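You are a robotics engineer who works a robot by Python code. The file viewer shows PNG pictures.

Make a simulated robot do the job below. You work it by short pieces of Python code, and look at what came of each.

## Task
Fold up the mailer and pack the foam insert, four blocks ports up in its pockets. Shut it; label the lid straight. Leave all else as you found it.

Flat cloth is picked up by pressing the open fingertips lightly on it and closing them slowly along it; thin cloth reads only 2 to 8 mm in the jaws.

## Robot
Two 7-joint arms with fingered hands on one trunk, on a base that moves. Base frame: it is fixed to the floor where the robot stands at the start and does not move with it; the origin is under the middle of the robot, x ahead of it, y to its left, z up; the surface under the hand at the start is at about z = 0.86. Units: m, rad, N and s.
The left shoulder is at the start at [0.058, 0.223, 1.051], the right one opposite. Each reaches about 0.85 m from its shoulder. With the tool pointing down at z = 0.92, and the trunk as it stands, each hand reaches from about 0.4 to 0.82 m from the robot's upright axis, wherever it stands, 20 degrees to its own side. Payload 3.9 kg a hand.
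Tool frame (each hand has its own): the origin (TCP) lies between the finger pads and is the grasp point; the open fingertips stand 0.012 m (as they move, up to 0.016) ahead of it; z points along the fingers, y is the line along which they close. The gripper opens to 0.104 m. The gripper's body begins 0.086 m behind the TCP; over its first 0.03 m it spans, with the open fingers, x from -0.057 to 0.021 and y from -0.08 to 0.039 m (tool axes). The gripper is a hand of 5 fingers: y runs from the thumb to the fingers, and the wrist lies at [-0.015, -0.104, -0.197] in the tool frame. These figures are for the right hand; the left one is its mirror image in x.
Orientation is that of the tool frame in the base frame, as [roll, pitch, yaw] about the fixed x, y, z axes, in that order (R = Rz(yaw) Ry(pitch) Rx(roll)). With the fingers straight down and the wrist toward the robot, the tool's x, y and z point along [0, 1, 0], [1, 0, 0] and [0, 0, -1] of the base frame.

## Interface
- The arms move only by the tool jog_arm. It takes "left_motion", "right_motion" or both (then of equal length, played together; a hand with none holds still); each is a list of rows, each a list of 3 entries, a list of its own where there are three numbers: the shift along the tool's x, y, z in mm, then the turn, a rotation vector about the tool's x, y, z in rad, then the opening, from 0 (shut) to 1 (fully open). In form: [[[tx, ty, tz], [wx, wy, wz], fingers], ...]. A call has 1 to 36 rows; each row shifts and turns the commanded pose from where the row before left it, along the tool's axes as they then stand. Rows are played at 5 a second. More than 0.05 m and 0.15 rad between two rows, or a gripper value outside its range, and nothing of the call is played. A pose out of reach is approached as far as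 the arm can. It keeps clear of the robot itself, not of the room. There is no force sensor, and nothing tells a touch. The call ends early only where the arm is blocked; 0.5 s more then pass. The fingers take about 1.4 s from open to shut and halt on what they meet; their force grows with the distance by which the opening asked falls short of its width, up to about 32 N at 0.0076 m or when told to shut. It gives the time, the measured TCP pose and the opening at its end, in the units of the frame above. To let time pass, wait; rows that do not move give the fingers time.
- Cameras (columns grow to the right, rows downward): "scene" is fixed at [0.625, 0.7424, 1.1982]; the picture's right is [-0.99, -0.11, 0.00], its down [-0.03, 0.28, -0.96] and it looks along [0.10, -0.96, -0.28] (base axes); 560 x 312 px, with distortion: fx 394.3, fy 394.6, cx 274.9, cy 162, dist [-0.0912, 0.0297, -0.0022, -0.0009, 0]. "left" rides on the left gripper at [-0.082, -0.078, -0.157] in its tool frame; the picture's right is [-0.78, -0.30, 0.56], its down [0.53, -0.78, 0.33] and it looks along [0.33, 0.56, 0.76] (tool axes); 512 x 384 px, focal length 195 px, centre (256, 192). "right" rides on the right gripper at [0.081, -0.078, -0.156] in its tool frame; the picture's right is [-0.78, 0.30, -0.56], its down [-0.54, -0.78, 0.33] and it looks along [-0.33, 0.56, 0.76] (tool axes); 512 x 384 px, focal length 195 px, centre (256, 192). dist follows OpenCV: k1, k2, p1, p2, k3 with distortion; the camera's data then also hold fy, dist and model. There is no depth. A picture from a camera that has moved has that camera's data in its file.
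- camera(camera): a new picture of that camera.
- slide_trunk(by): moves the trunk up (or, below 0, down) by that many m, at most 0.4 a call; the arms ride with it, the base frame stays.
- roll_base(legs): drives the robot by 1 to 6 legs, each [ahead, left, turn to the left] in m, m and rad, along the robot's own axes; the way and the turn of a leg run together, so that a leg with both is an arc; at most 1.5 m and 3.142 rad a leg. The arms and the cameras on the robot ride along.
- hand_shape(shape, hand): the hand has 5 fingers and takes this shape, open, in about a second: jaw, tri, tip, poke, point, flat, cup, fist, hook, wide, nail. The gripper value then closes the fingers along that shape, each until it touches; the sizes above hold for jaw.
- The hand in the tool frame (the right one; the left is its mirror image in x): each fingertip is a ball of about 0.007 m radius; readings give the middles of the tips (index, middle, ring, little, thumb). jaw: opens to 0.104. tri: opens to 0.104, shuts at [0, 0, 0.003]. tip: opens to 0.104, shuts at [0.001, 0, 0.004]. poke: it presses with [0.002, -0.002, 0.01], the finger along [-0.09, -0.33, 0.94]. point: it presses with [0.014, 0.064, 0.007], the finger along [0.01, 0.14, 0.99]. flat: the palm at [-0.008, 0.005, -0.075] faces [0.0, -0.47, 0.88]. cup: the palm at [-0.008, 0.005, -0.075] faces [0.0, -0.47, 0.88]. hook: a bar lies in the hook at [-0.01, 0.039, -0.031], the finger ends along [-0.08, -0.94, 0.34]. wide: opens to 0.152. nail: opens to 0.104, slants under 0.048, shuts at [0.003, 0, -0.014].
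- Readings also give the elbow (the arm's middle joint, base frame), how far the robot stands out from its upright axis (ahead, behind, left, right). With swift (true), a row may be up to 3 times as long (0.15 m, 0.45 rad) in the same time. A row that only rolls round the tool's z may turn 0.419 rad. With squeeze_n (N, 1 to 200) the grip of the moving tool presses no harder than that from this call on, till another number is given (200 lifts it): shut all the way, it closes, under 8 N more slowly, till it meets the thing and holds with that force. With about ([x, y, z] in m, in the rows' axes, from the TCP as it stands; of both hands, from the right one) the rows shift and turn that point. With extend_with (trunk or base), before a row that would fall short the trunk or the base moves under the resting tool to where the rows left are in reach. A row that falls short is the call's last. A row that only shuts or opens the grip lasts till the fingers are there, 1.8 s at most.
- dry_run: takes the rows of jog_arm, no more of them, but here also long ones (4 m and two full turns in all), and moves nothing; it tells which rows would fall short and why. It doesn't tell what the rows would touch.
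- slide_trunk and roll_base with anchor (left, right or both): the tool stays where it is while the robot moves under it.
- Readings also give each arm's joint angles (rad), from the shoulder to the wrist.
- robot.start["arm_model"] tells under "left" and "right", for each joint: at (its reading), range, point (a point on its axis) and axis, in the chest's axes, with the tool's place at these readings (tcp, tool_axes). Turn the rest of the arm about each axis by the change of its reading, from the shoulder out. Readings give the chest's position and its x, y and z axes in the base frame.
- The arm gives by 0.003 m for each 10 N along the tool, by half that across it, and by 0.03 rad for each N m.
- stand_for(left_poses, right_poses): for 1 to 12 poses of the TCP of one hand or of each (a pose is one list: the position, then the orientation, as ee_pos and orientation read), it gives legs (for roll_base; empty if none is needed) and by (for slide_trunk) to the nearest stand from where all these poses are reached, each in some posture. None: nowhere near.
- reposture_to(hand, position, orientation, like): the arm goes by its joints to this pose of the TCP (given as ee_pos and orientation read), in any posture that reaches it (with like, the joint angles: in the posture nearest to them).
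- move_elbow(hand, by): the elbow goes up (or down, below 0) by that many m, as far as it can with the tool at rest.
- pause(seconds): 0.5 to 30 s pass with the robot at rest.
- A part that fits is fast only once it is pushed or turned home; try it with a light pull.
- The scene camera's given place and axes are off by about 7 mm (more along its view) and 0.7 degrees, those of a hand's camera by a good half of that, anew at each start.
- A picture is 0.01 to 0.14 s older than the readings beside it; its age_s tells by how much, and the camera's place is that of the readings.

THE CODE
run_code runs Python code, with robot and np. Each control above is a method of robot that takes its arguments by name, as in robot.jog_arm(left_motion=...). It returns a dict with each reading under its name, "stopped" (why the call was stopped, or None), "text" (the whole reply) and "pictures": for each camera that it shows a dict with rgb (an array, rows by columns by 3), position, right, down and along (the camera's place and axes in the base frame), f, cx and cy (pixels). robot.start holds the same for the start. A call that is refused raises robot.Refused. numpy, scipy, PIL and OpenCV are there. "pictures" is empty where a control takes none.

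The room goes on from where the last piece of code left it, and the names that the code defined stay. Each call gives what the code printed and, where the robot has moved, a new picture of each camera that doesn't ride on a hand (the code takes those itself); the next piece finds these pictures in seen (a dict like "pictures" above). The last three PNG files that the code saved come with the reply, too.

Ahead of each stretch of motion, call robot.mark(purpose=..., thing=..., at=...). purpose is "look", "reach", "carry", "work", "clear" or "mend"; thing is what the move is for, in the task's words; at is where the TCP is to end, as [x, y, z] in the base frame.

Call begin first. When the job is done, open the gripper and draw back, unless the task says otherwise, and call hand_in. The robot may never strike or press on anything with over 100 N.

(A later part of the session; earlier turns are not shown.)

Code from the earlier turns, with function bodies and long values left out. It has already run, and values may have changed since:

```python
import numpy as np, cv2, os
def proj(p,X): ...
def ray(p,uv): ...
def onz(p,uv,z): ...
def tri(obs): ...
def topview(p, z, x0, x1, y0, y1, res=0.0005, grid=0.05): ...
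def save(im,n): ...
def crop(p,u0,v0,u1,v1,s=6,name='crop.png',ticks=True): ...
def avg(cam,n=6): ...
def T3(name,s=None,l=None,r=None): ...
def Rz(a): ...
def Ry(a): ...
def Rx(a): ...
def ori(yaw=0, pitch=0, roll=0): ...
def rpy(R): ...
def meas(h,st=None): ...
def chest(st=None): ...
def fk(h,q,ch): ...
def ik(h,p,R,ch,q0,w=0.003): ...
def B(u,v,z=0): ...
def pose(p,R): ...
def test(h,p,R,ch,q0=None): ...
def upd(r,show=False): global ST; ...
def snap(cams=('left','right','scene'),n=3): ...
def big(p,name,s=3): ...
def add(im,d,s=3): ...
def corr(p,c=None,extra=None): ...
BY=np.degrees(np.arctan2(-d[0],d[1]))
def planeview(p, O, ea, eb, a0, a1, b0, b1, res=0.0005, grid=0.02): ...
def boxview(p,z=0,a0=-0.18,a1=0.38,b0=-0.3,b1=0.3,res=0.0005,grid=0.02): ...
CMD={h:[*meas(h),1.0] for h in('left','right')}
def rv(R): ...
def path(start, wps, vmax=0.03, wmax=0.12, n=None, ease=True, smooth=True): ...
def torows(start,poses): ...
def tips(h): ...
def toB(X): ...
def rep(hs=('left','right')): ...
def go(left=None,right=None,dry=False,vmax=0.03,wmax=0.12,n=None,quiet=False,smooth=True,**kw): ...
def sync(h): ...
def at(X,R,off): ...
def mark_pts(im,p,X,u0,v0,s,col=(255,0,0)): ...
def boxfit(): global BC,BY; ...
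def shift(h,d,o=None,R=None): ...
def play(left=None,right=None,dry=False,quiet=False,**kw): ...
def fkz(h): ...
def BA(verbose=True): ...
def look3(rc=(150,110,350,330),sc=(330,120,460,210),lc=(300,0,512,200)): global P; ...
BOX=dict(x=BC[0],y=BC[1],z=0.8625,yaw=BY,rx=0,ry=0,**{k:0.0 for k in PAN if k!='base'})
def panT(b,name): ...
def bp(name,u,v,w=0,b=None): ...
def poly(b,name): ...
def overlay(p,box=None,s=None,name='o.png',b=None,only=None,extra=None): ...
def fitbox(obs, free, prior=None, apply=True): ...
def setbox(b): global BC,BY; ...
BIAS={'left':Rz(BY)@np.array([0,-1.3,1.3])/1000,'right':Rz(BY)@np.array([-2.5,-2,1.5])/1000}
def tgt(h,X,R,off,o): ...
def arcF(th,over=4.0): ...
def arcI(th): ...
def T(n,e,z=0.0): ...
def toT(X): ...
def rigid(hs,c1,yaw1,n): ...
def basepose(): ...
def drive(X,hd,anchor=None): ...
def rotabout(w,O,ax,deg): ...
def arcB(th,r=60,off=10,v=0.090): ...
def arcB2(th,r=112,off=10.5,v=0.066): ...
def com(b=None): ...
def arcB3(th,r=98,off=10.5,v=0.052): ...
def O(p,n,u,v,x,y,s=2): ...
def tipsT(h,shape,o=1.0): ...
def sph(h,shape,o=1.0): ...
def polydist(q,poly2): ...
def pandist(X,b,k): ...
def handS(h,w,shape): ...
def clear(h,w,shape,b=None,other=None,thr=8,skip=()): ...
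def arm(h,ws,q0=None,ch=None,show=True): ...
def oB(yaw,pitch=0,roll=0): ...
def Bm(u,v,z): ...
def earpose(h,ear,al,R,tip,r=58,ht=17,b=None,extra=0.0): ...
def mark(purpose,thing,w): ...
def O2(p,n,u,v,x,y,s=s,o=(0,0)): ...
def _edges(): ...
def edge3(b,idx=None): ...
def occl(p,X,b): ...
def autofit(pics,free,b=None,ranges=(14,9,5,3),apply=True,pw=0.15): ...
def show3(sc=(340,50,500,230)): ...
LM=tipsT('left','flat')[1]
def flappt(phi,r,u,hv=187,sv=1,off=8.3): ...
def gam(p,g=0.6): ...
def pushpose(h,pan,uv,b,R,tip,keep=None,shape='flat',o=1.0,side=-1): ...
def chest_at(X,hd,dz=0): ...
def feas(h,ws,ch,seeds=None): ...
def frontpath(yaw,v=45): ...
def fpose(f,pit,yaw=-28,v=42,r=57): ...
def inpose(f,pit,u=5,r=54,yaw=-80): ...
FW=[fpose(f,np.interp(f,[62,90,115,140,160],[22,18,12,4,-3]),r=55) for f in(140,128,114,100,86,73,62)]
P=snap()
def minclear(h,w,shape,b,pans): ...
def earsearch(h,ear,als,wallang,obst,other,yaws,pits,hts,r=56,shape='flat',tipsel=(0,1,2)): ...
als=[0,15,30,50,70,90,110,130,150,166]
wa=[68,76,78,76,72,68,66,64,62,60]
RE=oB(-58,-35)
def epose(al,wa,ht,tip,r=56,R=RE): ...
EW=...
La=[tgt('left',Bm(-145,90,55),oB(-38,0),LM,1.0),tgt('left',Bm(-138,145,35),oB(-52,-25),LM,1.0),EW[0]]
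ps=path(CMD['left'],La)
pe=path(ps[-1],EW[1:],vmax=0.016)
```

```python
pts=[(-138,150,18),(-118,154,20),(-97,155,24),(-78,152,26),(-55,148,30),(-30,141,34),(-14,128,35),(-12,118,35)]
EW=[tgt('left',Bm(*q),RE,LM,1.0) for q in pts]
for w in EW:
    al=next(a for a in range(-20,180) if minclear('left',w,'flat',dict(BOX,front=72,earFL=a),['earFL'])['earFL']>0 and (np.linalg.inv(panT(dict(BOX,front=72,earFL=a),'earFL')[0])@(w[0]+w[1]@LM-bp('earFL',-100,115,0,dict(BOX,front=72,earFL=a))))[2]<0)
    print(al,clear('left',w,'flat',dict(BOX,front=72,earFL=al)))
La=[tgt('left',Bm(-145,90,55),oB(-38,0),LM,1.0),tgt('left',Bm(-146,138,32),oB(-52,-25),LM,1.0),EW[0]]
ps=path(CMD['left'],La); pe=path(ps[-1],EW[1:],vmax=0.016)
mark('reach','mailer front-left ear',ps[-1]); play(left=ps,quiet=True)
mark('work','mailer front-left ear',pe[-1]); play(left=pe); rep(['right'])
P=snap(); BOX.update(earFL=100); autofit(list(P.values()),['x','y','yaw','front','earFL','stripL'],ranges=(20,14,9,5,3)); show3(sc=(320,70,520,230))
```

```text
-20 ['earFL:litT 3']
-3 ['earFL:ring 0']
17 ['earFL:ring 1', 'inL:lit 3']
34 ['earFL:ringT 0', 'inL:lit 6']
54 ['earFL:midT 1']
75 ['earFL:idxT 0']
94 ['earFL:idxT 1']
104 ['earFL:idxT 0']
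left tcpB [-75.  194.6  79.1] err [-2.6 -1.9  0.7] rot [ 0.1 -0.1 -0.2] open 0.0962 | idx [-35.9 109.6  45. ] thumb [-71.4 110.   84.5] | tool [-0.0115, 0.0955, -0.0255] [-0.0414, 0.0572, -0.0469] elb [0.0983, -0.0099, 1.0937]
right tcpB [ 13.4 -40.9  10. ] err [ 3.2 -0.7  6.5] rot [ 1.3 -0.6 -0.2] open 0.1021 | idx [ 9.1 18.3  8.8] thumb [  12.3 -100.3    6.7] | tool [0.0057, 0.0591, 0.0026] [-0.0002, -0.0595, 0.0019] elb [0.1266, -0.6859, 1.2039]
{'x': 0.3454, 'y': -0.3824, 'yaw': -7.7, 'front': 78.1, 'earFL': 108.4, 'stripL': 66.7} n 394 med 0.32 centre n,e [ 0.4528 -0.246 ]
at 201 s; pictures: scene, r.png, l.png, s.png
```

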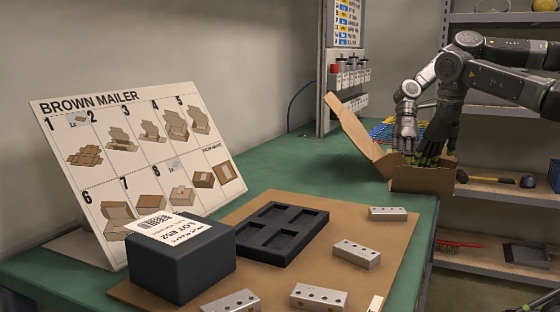

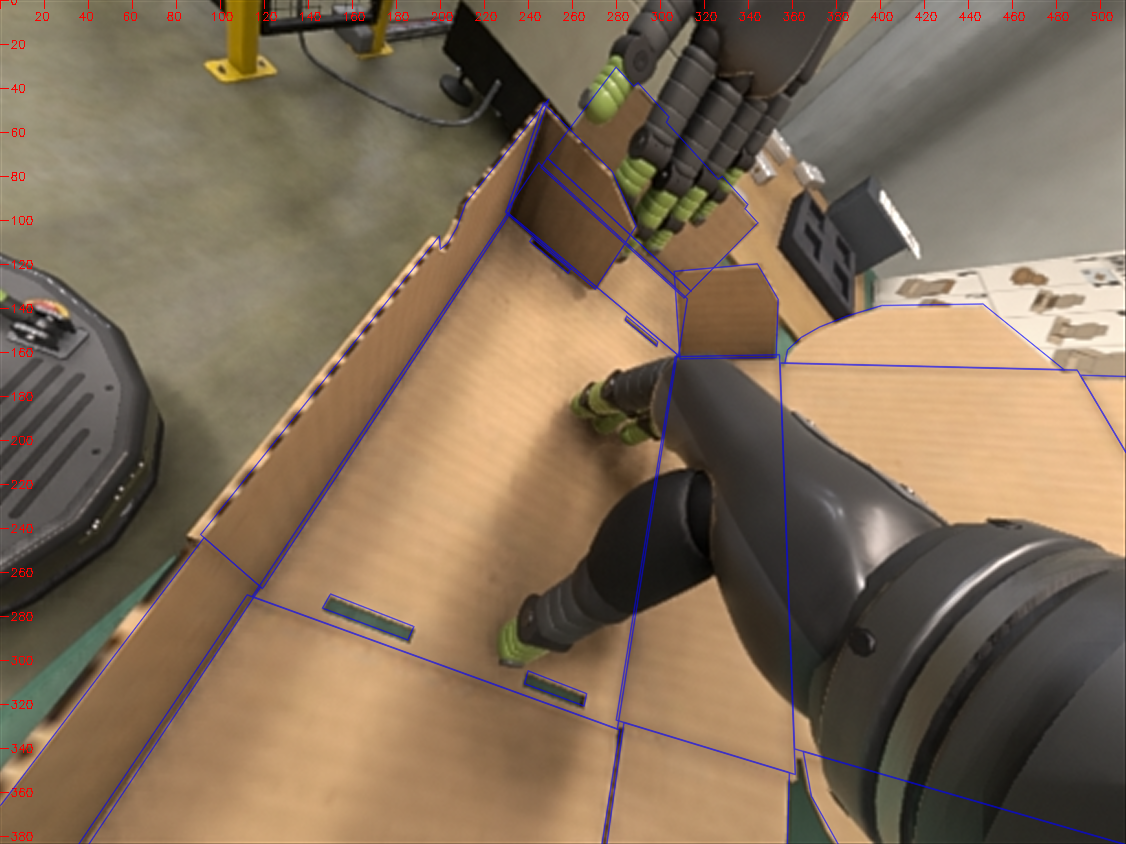

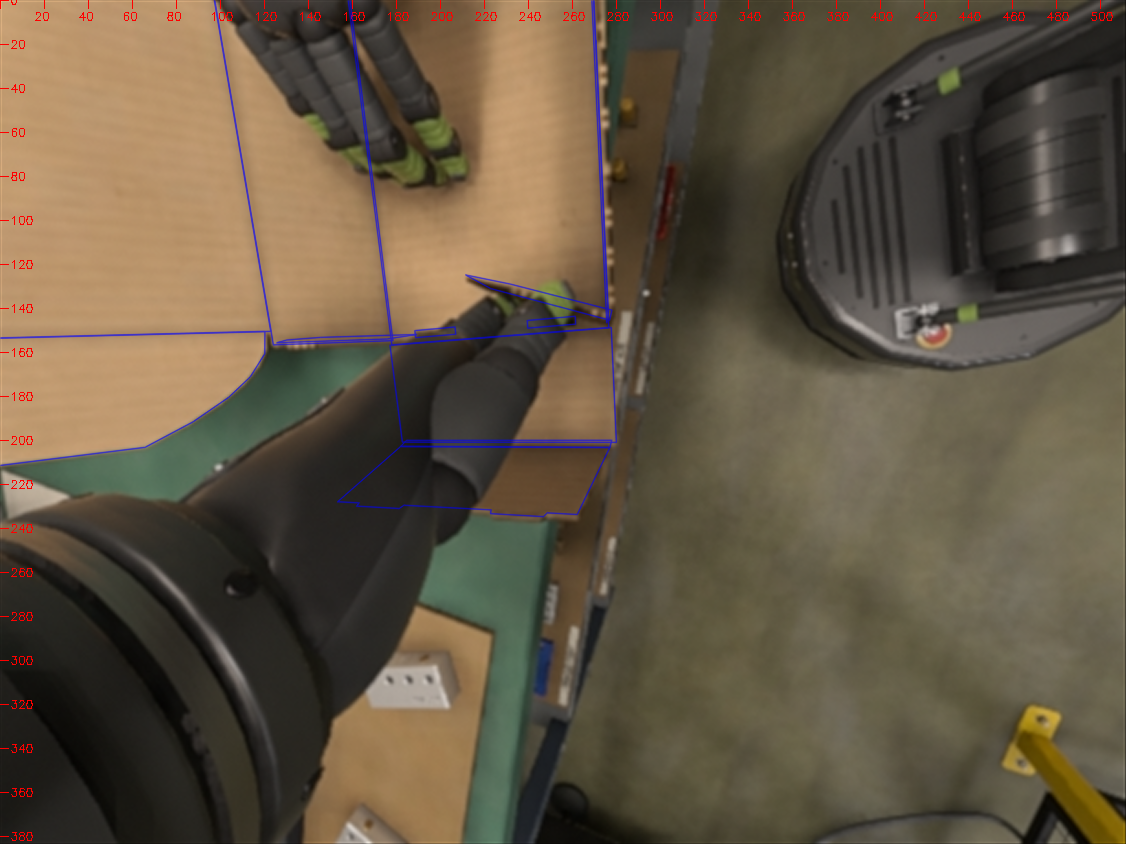

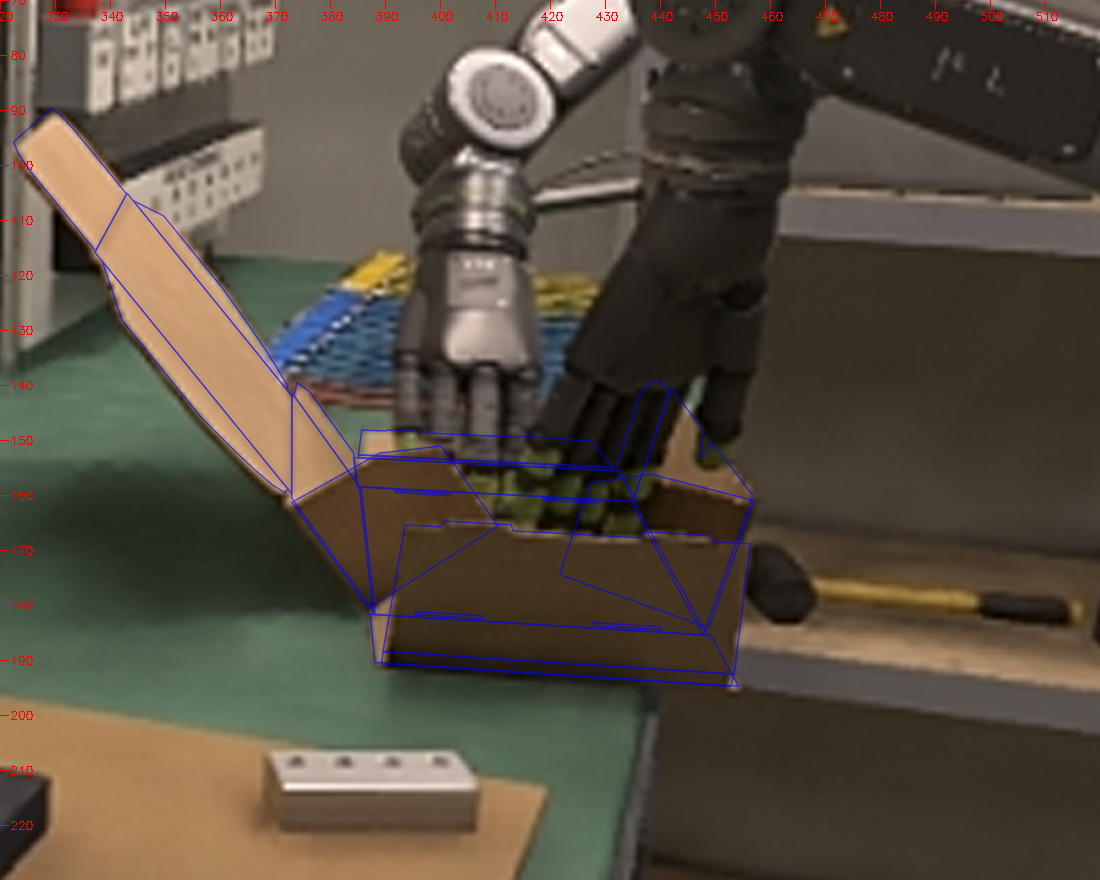

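```python
BIAS['left']=Rz(BY)@np.array([-0.002,-0.0018,0.0007])
EW=[epose(125,74,24,0,r=55),epose(145,69,22,0,r=55),epose(167,64,20,0,r=55)]
for w in EW: print((toB(w[0]+BIAS['left']+w[1]@LM)*1000).round(),clear('left',w,'flat',dict(BOX,earFL=170,front=66),('right',CMD['right'],'jaw')))
mark('work','mailer front-left ear',EW[-1]); go(left=EW,vmax=0.014); rep(['right'])
P=snap(); BOX.update(earFL=162,front=66); autofit(list(P.values()),['x','y','yaw','front','earFL'],ranges=(20,14,9,5,3)); overlay(P['right'],name='r.png',s=2.2);overlay(P['left'],name='l.png',s=2.2)
```

```text
[-12.  98.  27.] []
[-26.  82.  24.] []
[-44.  71.  17.] ['front:thT -2', 'earFL:thT 1']
left tcpB [-106.2  148.5   60.8] err [-2.7 -1.1  0.1] rot [-0.1 -0.  -0.1] open 0.0004 | idx [-67.2  63.8  25.1] thumb [-101.4   65.4   66.5] | tool [-0.0118, 0.0963, -0.0237] [-0.0399, 0.0566, -0.0465] elb [0.0986, -0.0099, 1.0786]
right tcpB [ 14.6 -40.1   9.9] err [ 3.3 -0.2  6.4] rot [ 1.  -0.4 -0.2] open 0.0917 | idx [10.2 19.2  8.4] thumb [ 13.6 -97.1   8. ] | tool [0.0057, 0.0591, 0.0026] [-0.0002, -0.0571, 0.0008] elb [0.1273, -0.6838, 1.2072]
{'x': 0.3455, 'y': -0.3826, 'yaw': -7.7, 'front': 62.9, 'earFL': 167.9} n 356 med 0.27 centre n,e [ 0.453  -0.2462]
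at 204 s; pictures: scene, r.png, l.png
```

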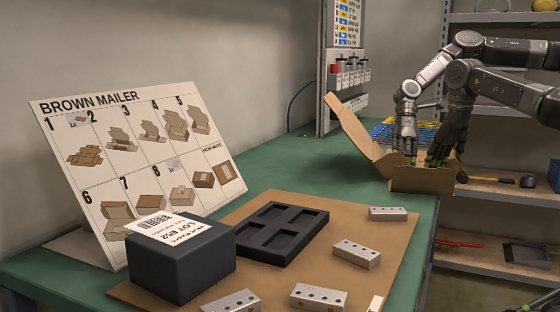

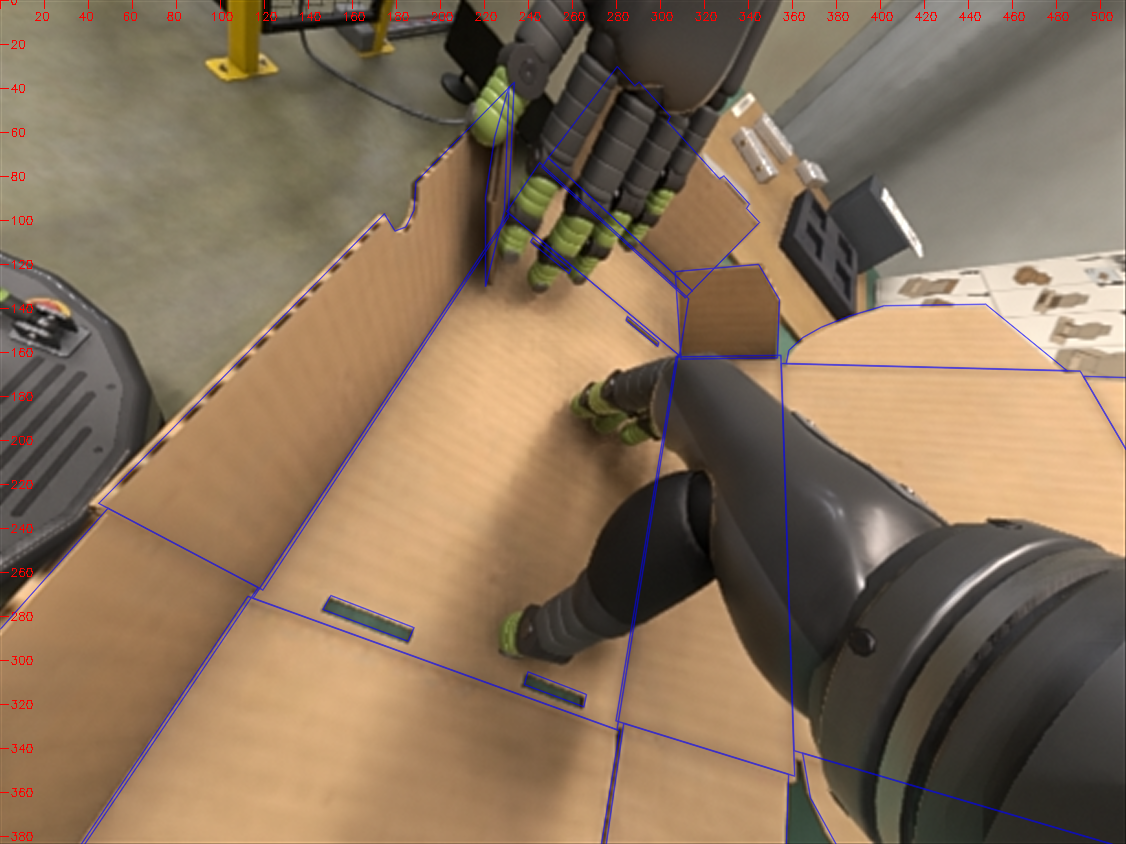

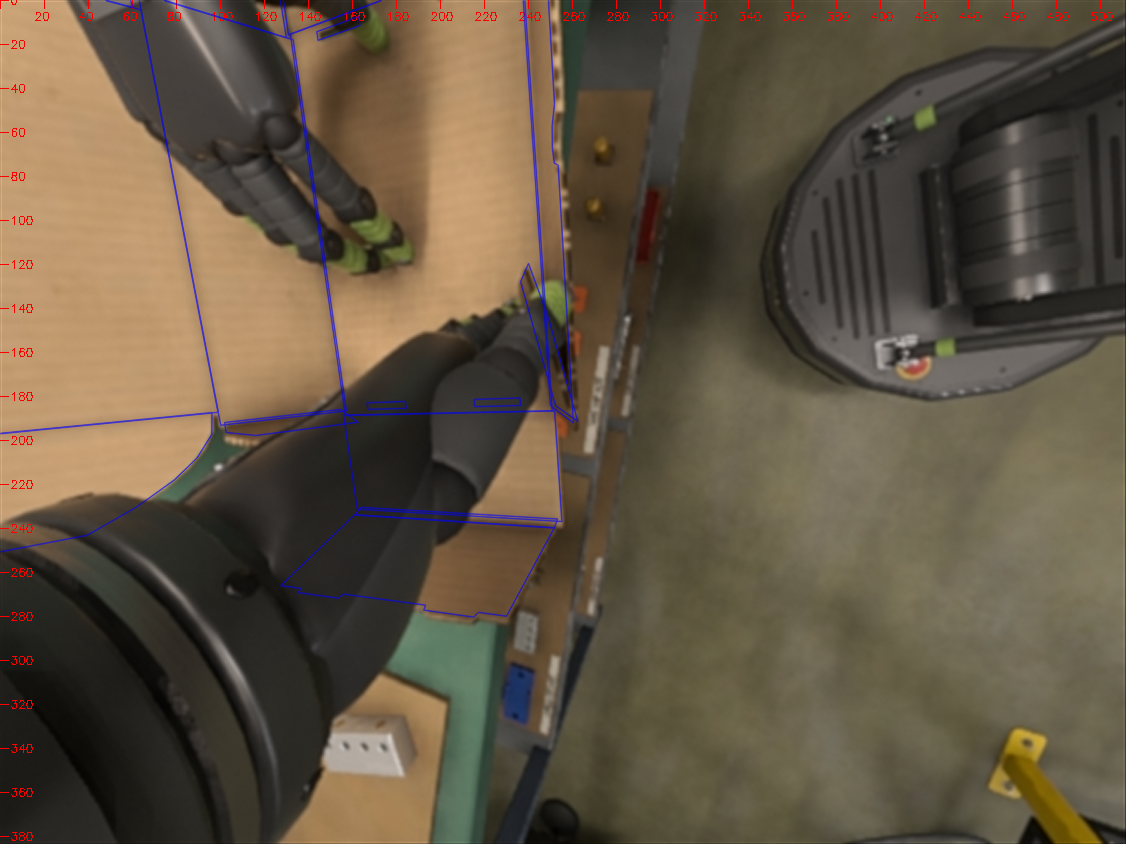

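```python
b=dict(BOX,front=65,earFL=88)
def spose(f,pit,yaw,u,r=58,b=b): return tgt('left',bp('sideL',u,118+r,-9.5,dict(b,sideL=f)),oB(yaw,pit),LM,1.0)
Lw=[tgt('left',Bm(-20,92,32),RE,LM,1.0),tgt('left',Bm(-12,128,55),RE,LM,1.0),tgt('left',Bm(-25,165,100),oB(-58,-20),LM,1.0),tgt('left',Bm(-85,225,85),oB(-55,8),LM,1.0),
    tgt('left',Bm(-100,222,10),oB(-50,34),LM,1.0),tgt('left',Bm(-84,196,-19),oB(-50,42),LM,1.0),spose(-7,42,-50,-66)]
ps=path(CMD['left'],Lw)
for w in ps: print((toB(w[0]+BIAS['left']+w[1]@LM)*1000).round(),clear('left',w,'flat',b))
fs=(-2,3,8,14,21,29,37,45,54,63,72,80,87,93)
SW=[spose(f,np.interp(f,[0,45,93],[42,36,24]),np.interp(f,[10,70],[-50,-80]),np.interp(f,[15,70],[-66,-45])) for f in fs]
for f,w in zip(fs,SW): print(f,clear('left',w,'flat',dict(b,sideL=f),('right',CMD['right'],'jaw')))
play(left=ps+SW,dry=True)
```

```text
[-40.  73.  19.] ['front:thT 2', 'earFL:ringP 2']
[-30.  80.  24.] ['earFL:ring 1']
[-19.  94.  33.] ['earFL:mid 0']
[-12. 117.  49.] ['earFL:idx -6']
[-13. 137.  67.] ['earFL:idxT 4']
[-19. 153.  88.] []
[-27. 168. 102.] []
[-40. 185. 107.] []
[-57. 202. 103.] []
[-74. 216.  95.] []
[-84. 225.  86.] []
[-89. 227.  73.] []
[-93. 227.  54.] []
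[-96. 225.  33.] []
[-99. 223.  15.] []
[-98. 215.  -4.] []
[-88. 201. -19.] []
[-77. 188. -19.] []
[-69. 178. -17.] ['sideL:midT 8']
[-66. 175. -17.] ['sideL:midT 7']
-2 ['sideL:midT -0', 'stripL:mid 2']
3 ['sideL:midT 0', 'stripL:mid 3']
8 ['sideL:midT -0', 'stripL:mid 3']
14 ['sideL:midT -0', 'stripL:mid 4']
21 ['sideL:midT 0', 'stripL:mid 5']
29 ['sideL:midT -0', 'stripL:midT 6']
37 ['sideL:midT 0', 'stripL:midT 6']
45 ['sideL:midT 0', 'stripL:midT 6']
54 ['sideL:midT 0', 'stripL:midT 6']
63 ['sideL:midT 0', 'stripL:midT 6']
72 ['sideL:midT -0', 'stripL:midT 6']
80 ['sideL:midT -0', 'stripL:midT 6']
87 ['earFL:midT 4', 'sideL:midT 0', 'stripL:midT 6']
93 ['earFL:midT -2', 'sideL:midT 0', 'stripL:midT 6']
34 rows: ['every row is in reach']
at 206 s; pictures: scene
```

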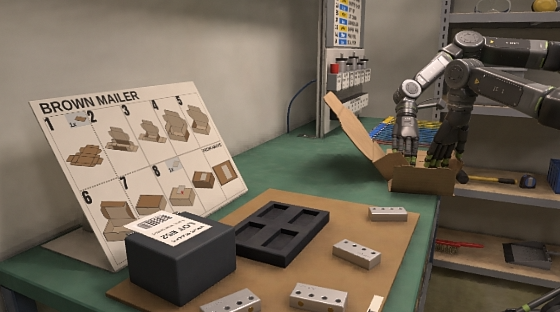

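```python
mark('reach','mailer left side wall',ps[-1]); play(left=ps)
BIAS['left']=meas('left')[0]-CMD['left'][0]
P=snap(); BOX.update(earFL=88,front=65); autofit(list(P.values()),['x','y','yaw','front','earFL','stripL'],ranges=(20,14,9,5,3)); show3(sc=(320,70,520,230)); print((toB(tips('left'))*1000).round(1))
```

```text
left tcpB [-117.   216.3 -100.7] err [-2.4 -2.7  1.9] rot [-0.1 -0.1 -0.2] open 0.0959 | idx [-90.5 167.  -17.8] thumb [-140.7  182.5  -28.2] | tool [-0.0113, 0.0963, -0.0247] [-0.0399, 0.0566, -0.0465] elb [-0.1257, 0.0672, 0.9325]
{'x': 0.3458, 'y': -0.3828, 'yaw': -7.8, 'front': 63.8, 'earFL': 92.4, 'stripL': 64.0} n 601 med 0.3 centre n,e [ 0.4533 -0.2462]
[[ -91.3  166.9  -17.8]
 [ -67.3  173.7  -14.9]
 [ -56.1  194.3  -17.7]
 [ -56.   228.4  -22.6]
 [-141.5  182.3  -28.2]]
at 211 s; pictures: scene, r.png, l.png, s.png
```

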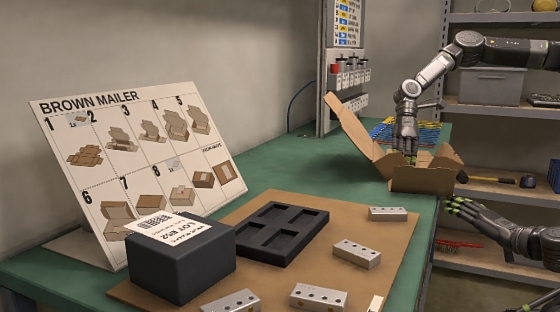

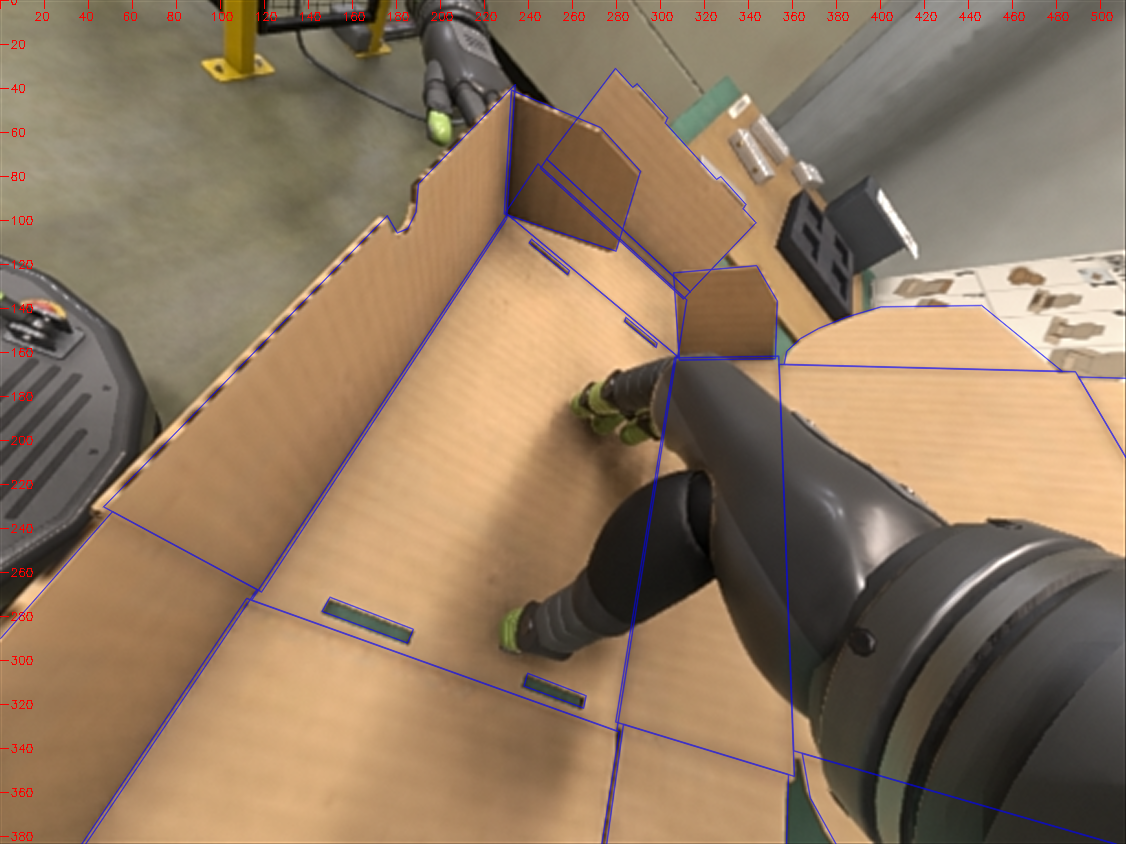

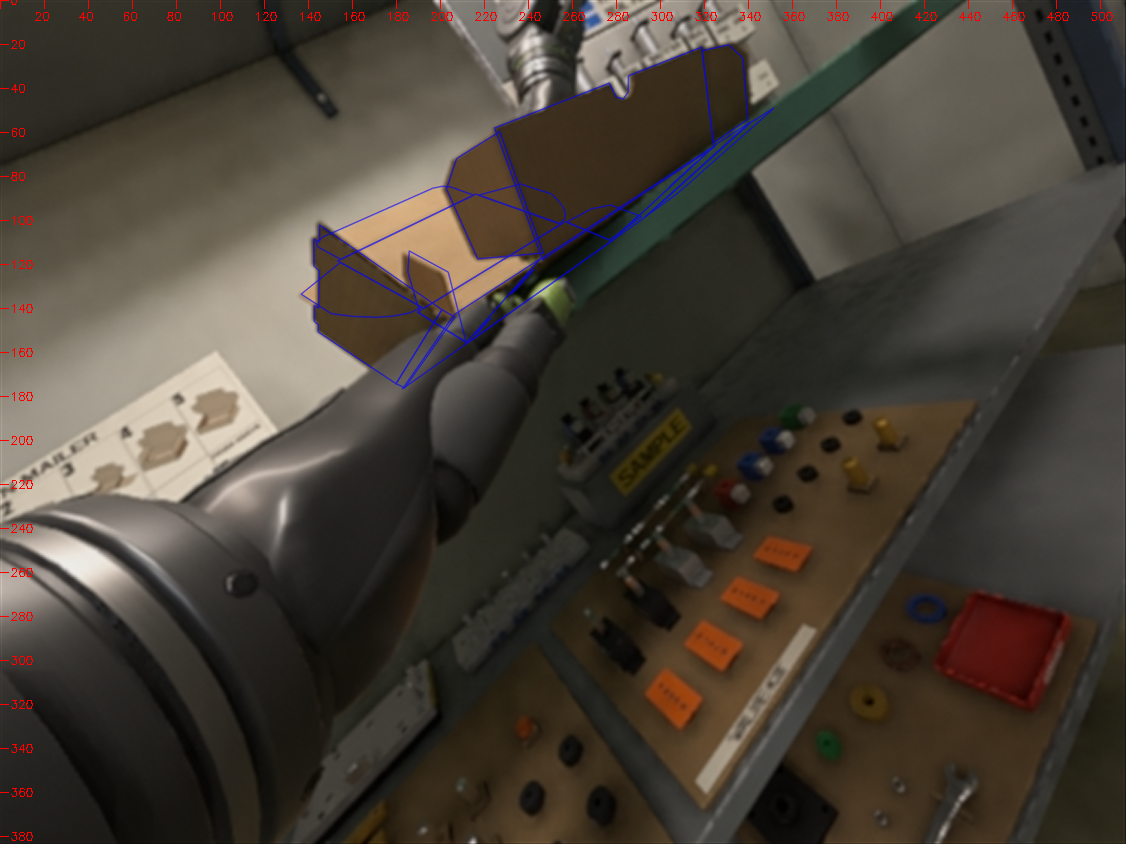

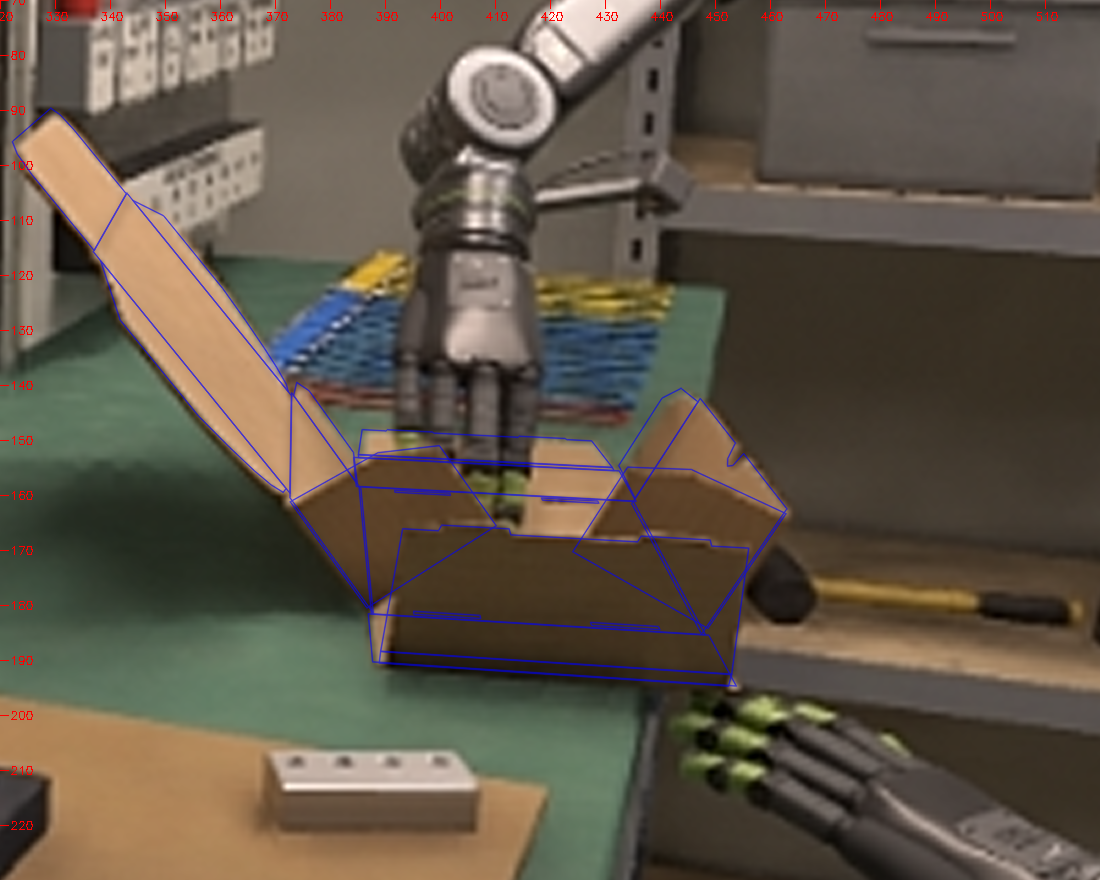

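```python
b=dict(BOX)
def sp(f,r=57): return spose(f,np.interp(f,[0,45,93],[42,36,24]),np.interp(f,[10,70],[-50,-80]),np.interp(f,[0,15,70],[-64,-62,-42]),r=r,b=b)
SW=[sp(f) for f in(-2,3,8,14,21,29,37,46,55)]
mark('work','mailer left side wall',SW[-1]); play(left=SW); rep(['right']); print((toB(tips('left'))*1000).round(1))
P=snap(); BOX.update(sideL=48); autofit(list(P.values()),['x','y','yaw','front','earFL','sideL','stripL','earBL','back'],ranges=(20,14,9,5,3)); show3(sc=(320,70,520,230))
```

```text
left tcpB [-81.6 228.1 -35.2] err [-2.5 -2.2  0.8] rot [-0.2 -0.  -0. ] open 0.0 | idx [-73.  161.8  36.9] thumb [-113.2  195.8   34.9] | tool [-0.0118, 0.0948, -0.0235] [-0.0399, 0.0566, -0.0465] elb [-0.0222, 0.064, 0.9846]
right tcpB [ 15.1 -39.   10.7] err [4.2 0.6 7.2] rot [ 0.9 -0.5 -0.4] open 0.0918 | idx [10.7 20.2  9. ] thumb [ 13.4 -95.    8.7] | tool [0.0057, 0.0591, 0.0026] [0.0005, -0.0561, 0.0011] elb [0.1259, -0.6823, 1.2077]
[[ -73.   161.8   36.9]
 [ -47.   157.4   38.5]
 [ -29.5  173.3   38.6]
 [ -16.5  205.1   37.5]
 [-113.2  195.8   34.9]]
{'x': 0.3475, 'y': -0.3806, 'yaw': -8.5, 'front': 62.8, 'earFL': 96.0, 'sideL': 58.1, 'stripL': 69.3, 'earBL': 87.9, 'back': 52.3} n 529 med 0.27 centre n,e [ 0.4542 -0.2436]
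at 213 s; pictures: scene, r.png, l.png, s.png
```

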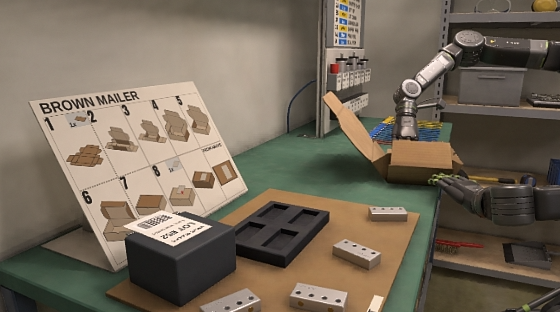

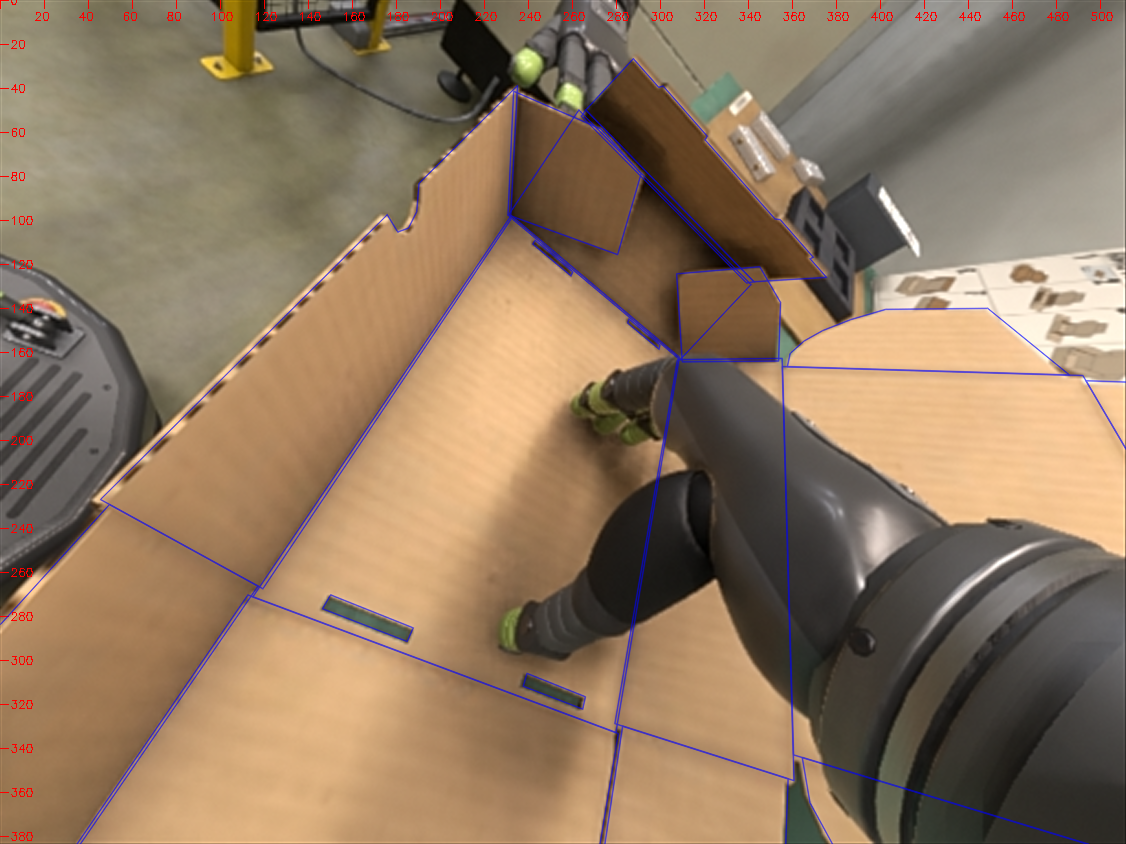

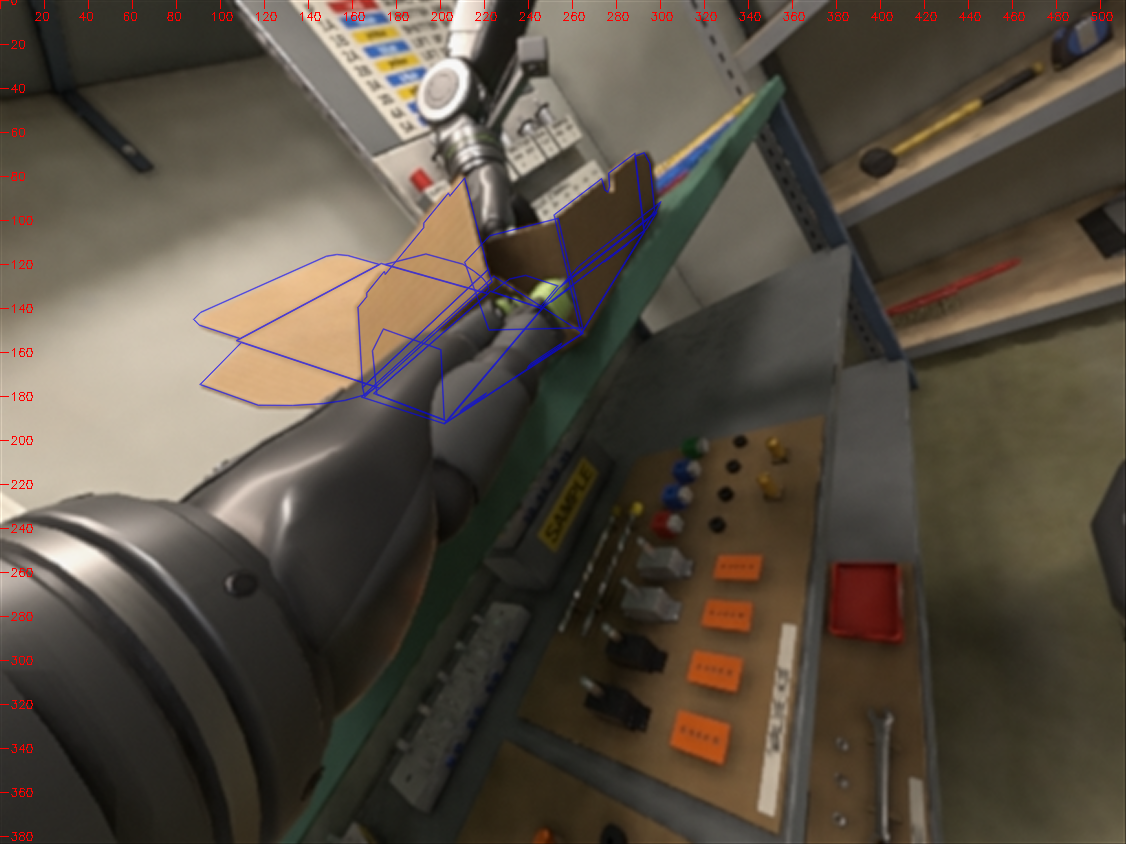

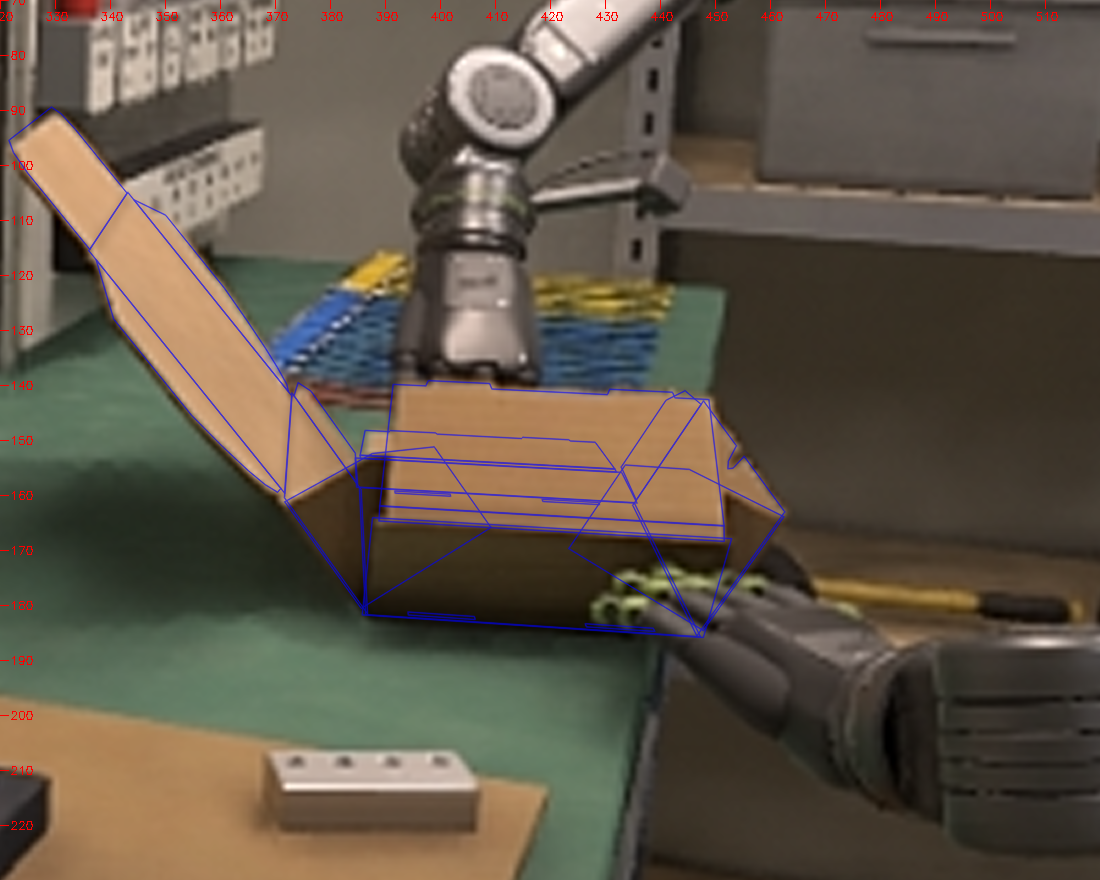

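```python
b=dict(BOX)
SW=[sp(f) for f in(63,71,78,84,89,91)]
mark('work','mailer left side wall',SW[-1]); play(left=SW); rep(['right']); print((toB(tips('left'))*1000).round(1))
P=snap(); BOX.update(sideL=90,earBL=110,earFL=110,stripL=58); autofit(list(P.values()),['x','y','yaw','front','earFL','sideL','stripL','earBL','back'],ranges=(20,14,9,5,3)); show3(sc=(320,70,520,230))
```

```text
left tcpB [-69.  211.8  -6.6] err [-2.9 -0.8  1.2] rot [-0.5 -0.2 -0.1] open 0.0 | idx [-67.8 134.9  54.7] thumb [-104.6  173.3   59.6] | tool [-0.0118, 0.0948, -0.0235] [-0.0415, 0.0569, -0.0466] elb [0.0207, 0.0494, 1.0165]
right tcpB [ 14.5 -41.4  10.7] err [4.5 0.4 7.2] rot [ 1.1 -0.6 -0.6] open 0.0919 | idx [ 9.7 17.8  9.3] thumb [ 13.4 -97.4  10. ] | tool [0.0057, 0.0591, 0.0026] [0.0003, -0.056, -0.0005] elb [0.124, -0.6851, 1.207]
[[ -67.8  134.9   54.7]
 [ -43.2  126.8   59.2]
 [ -23.   140.3   56.2]
 [  -5.9  170.    59.2]
 [-104.6  173.3   59.6]]
{'x': 0.3462, 'y': -0.3816, 'yaw': -8.4, 'front': 64.9, 'earFL': 116.2, 'sideL': 90.5, 'stripL': 59.7, 'earBL': 117.8, 'back': 53.7} n 513 med 0.22 centre n,e [ 0.4533 -0.245 ]
at 216 s; pictures: scene, r.png, l.png, s.png
```

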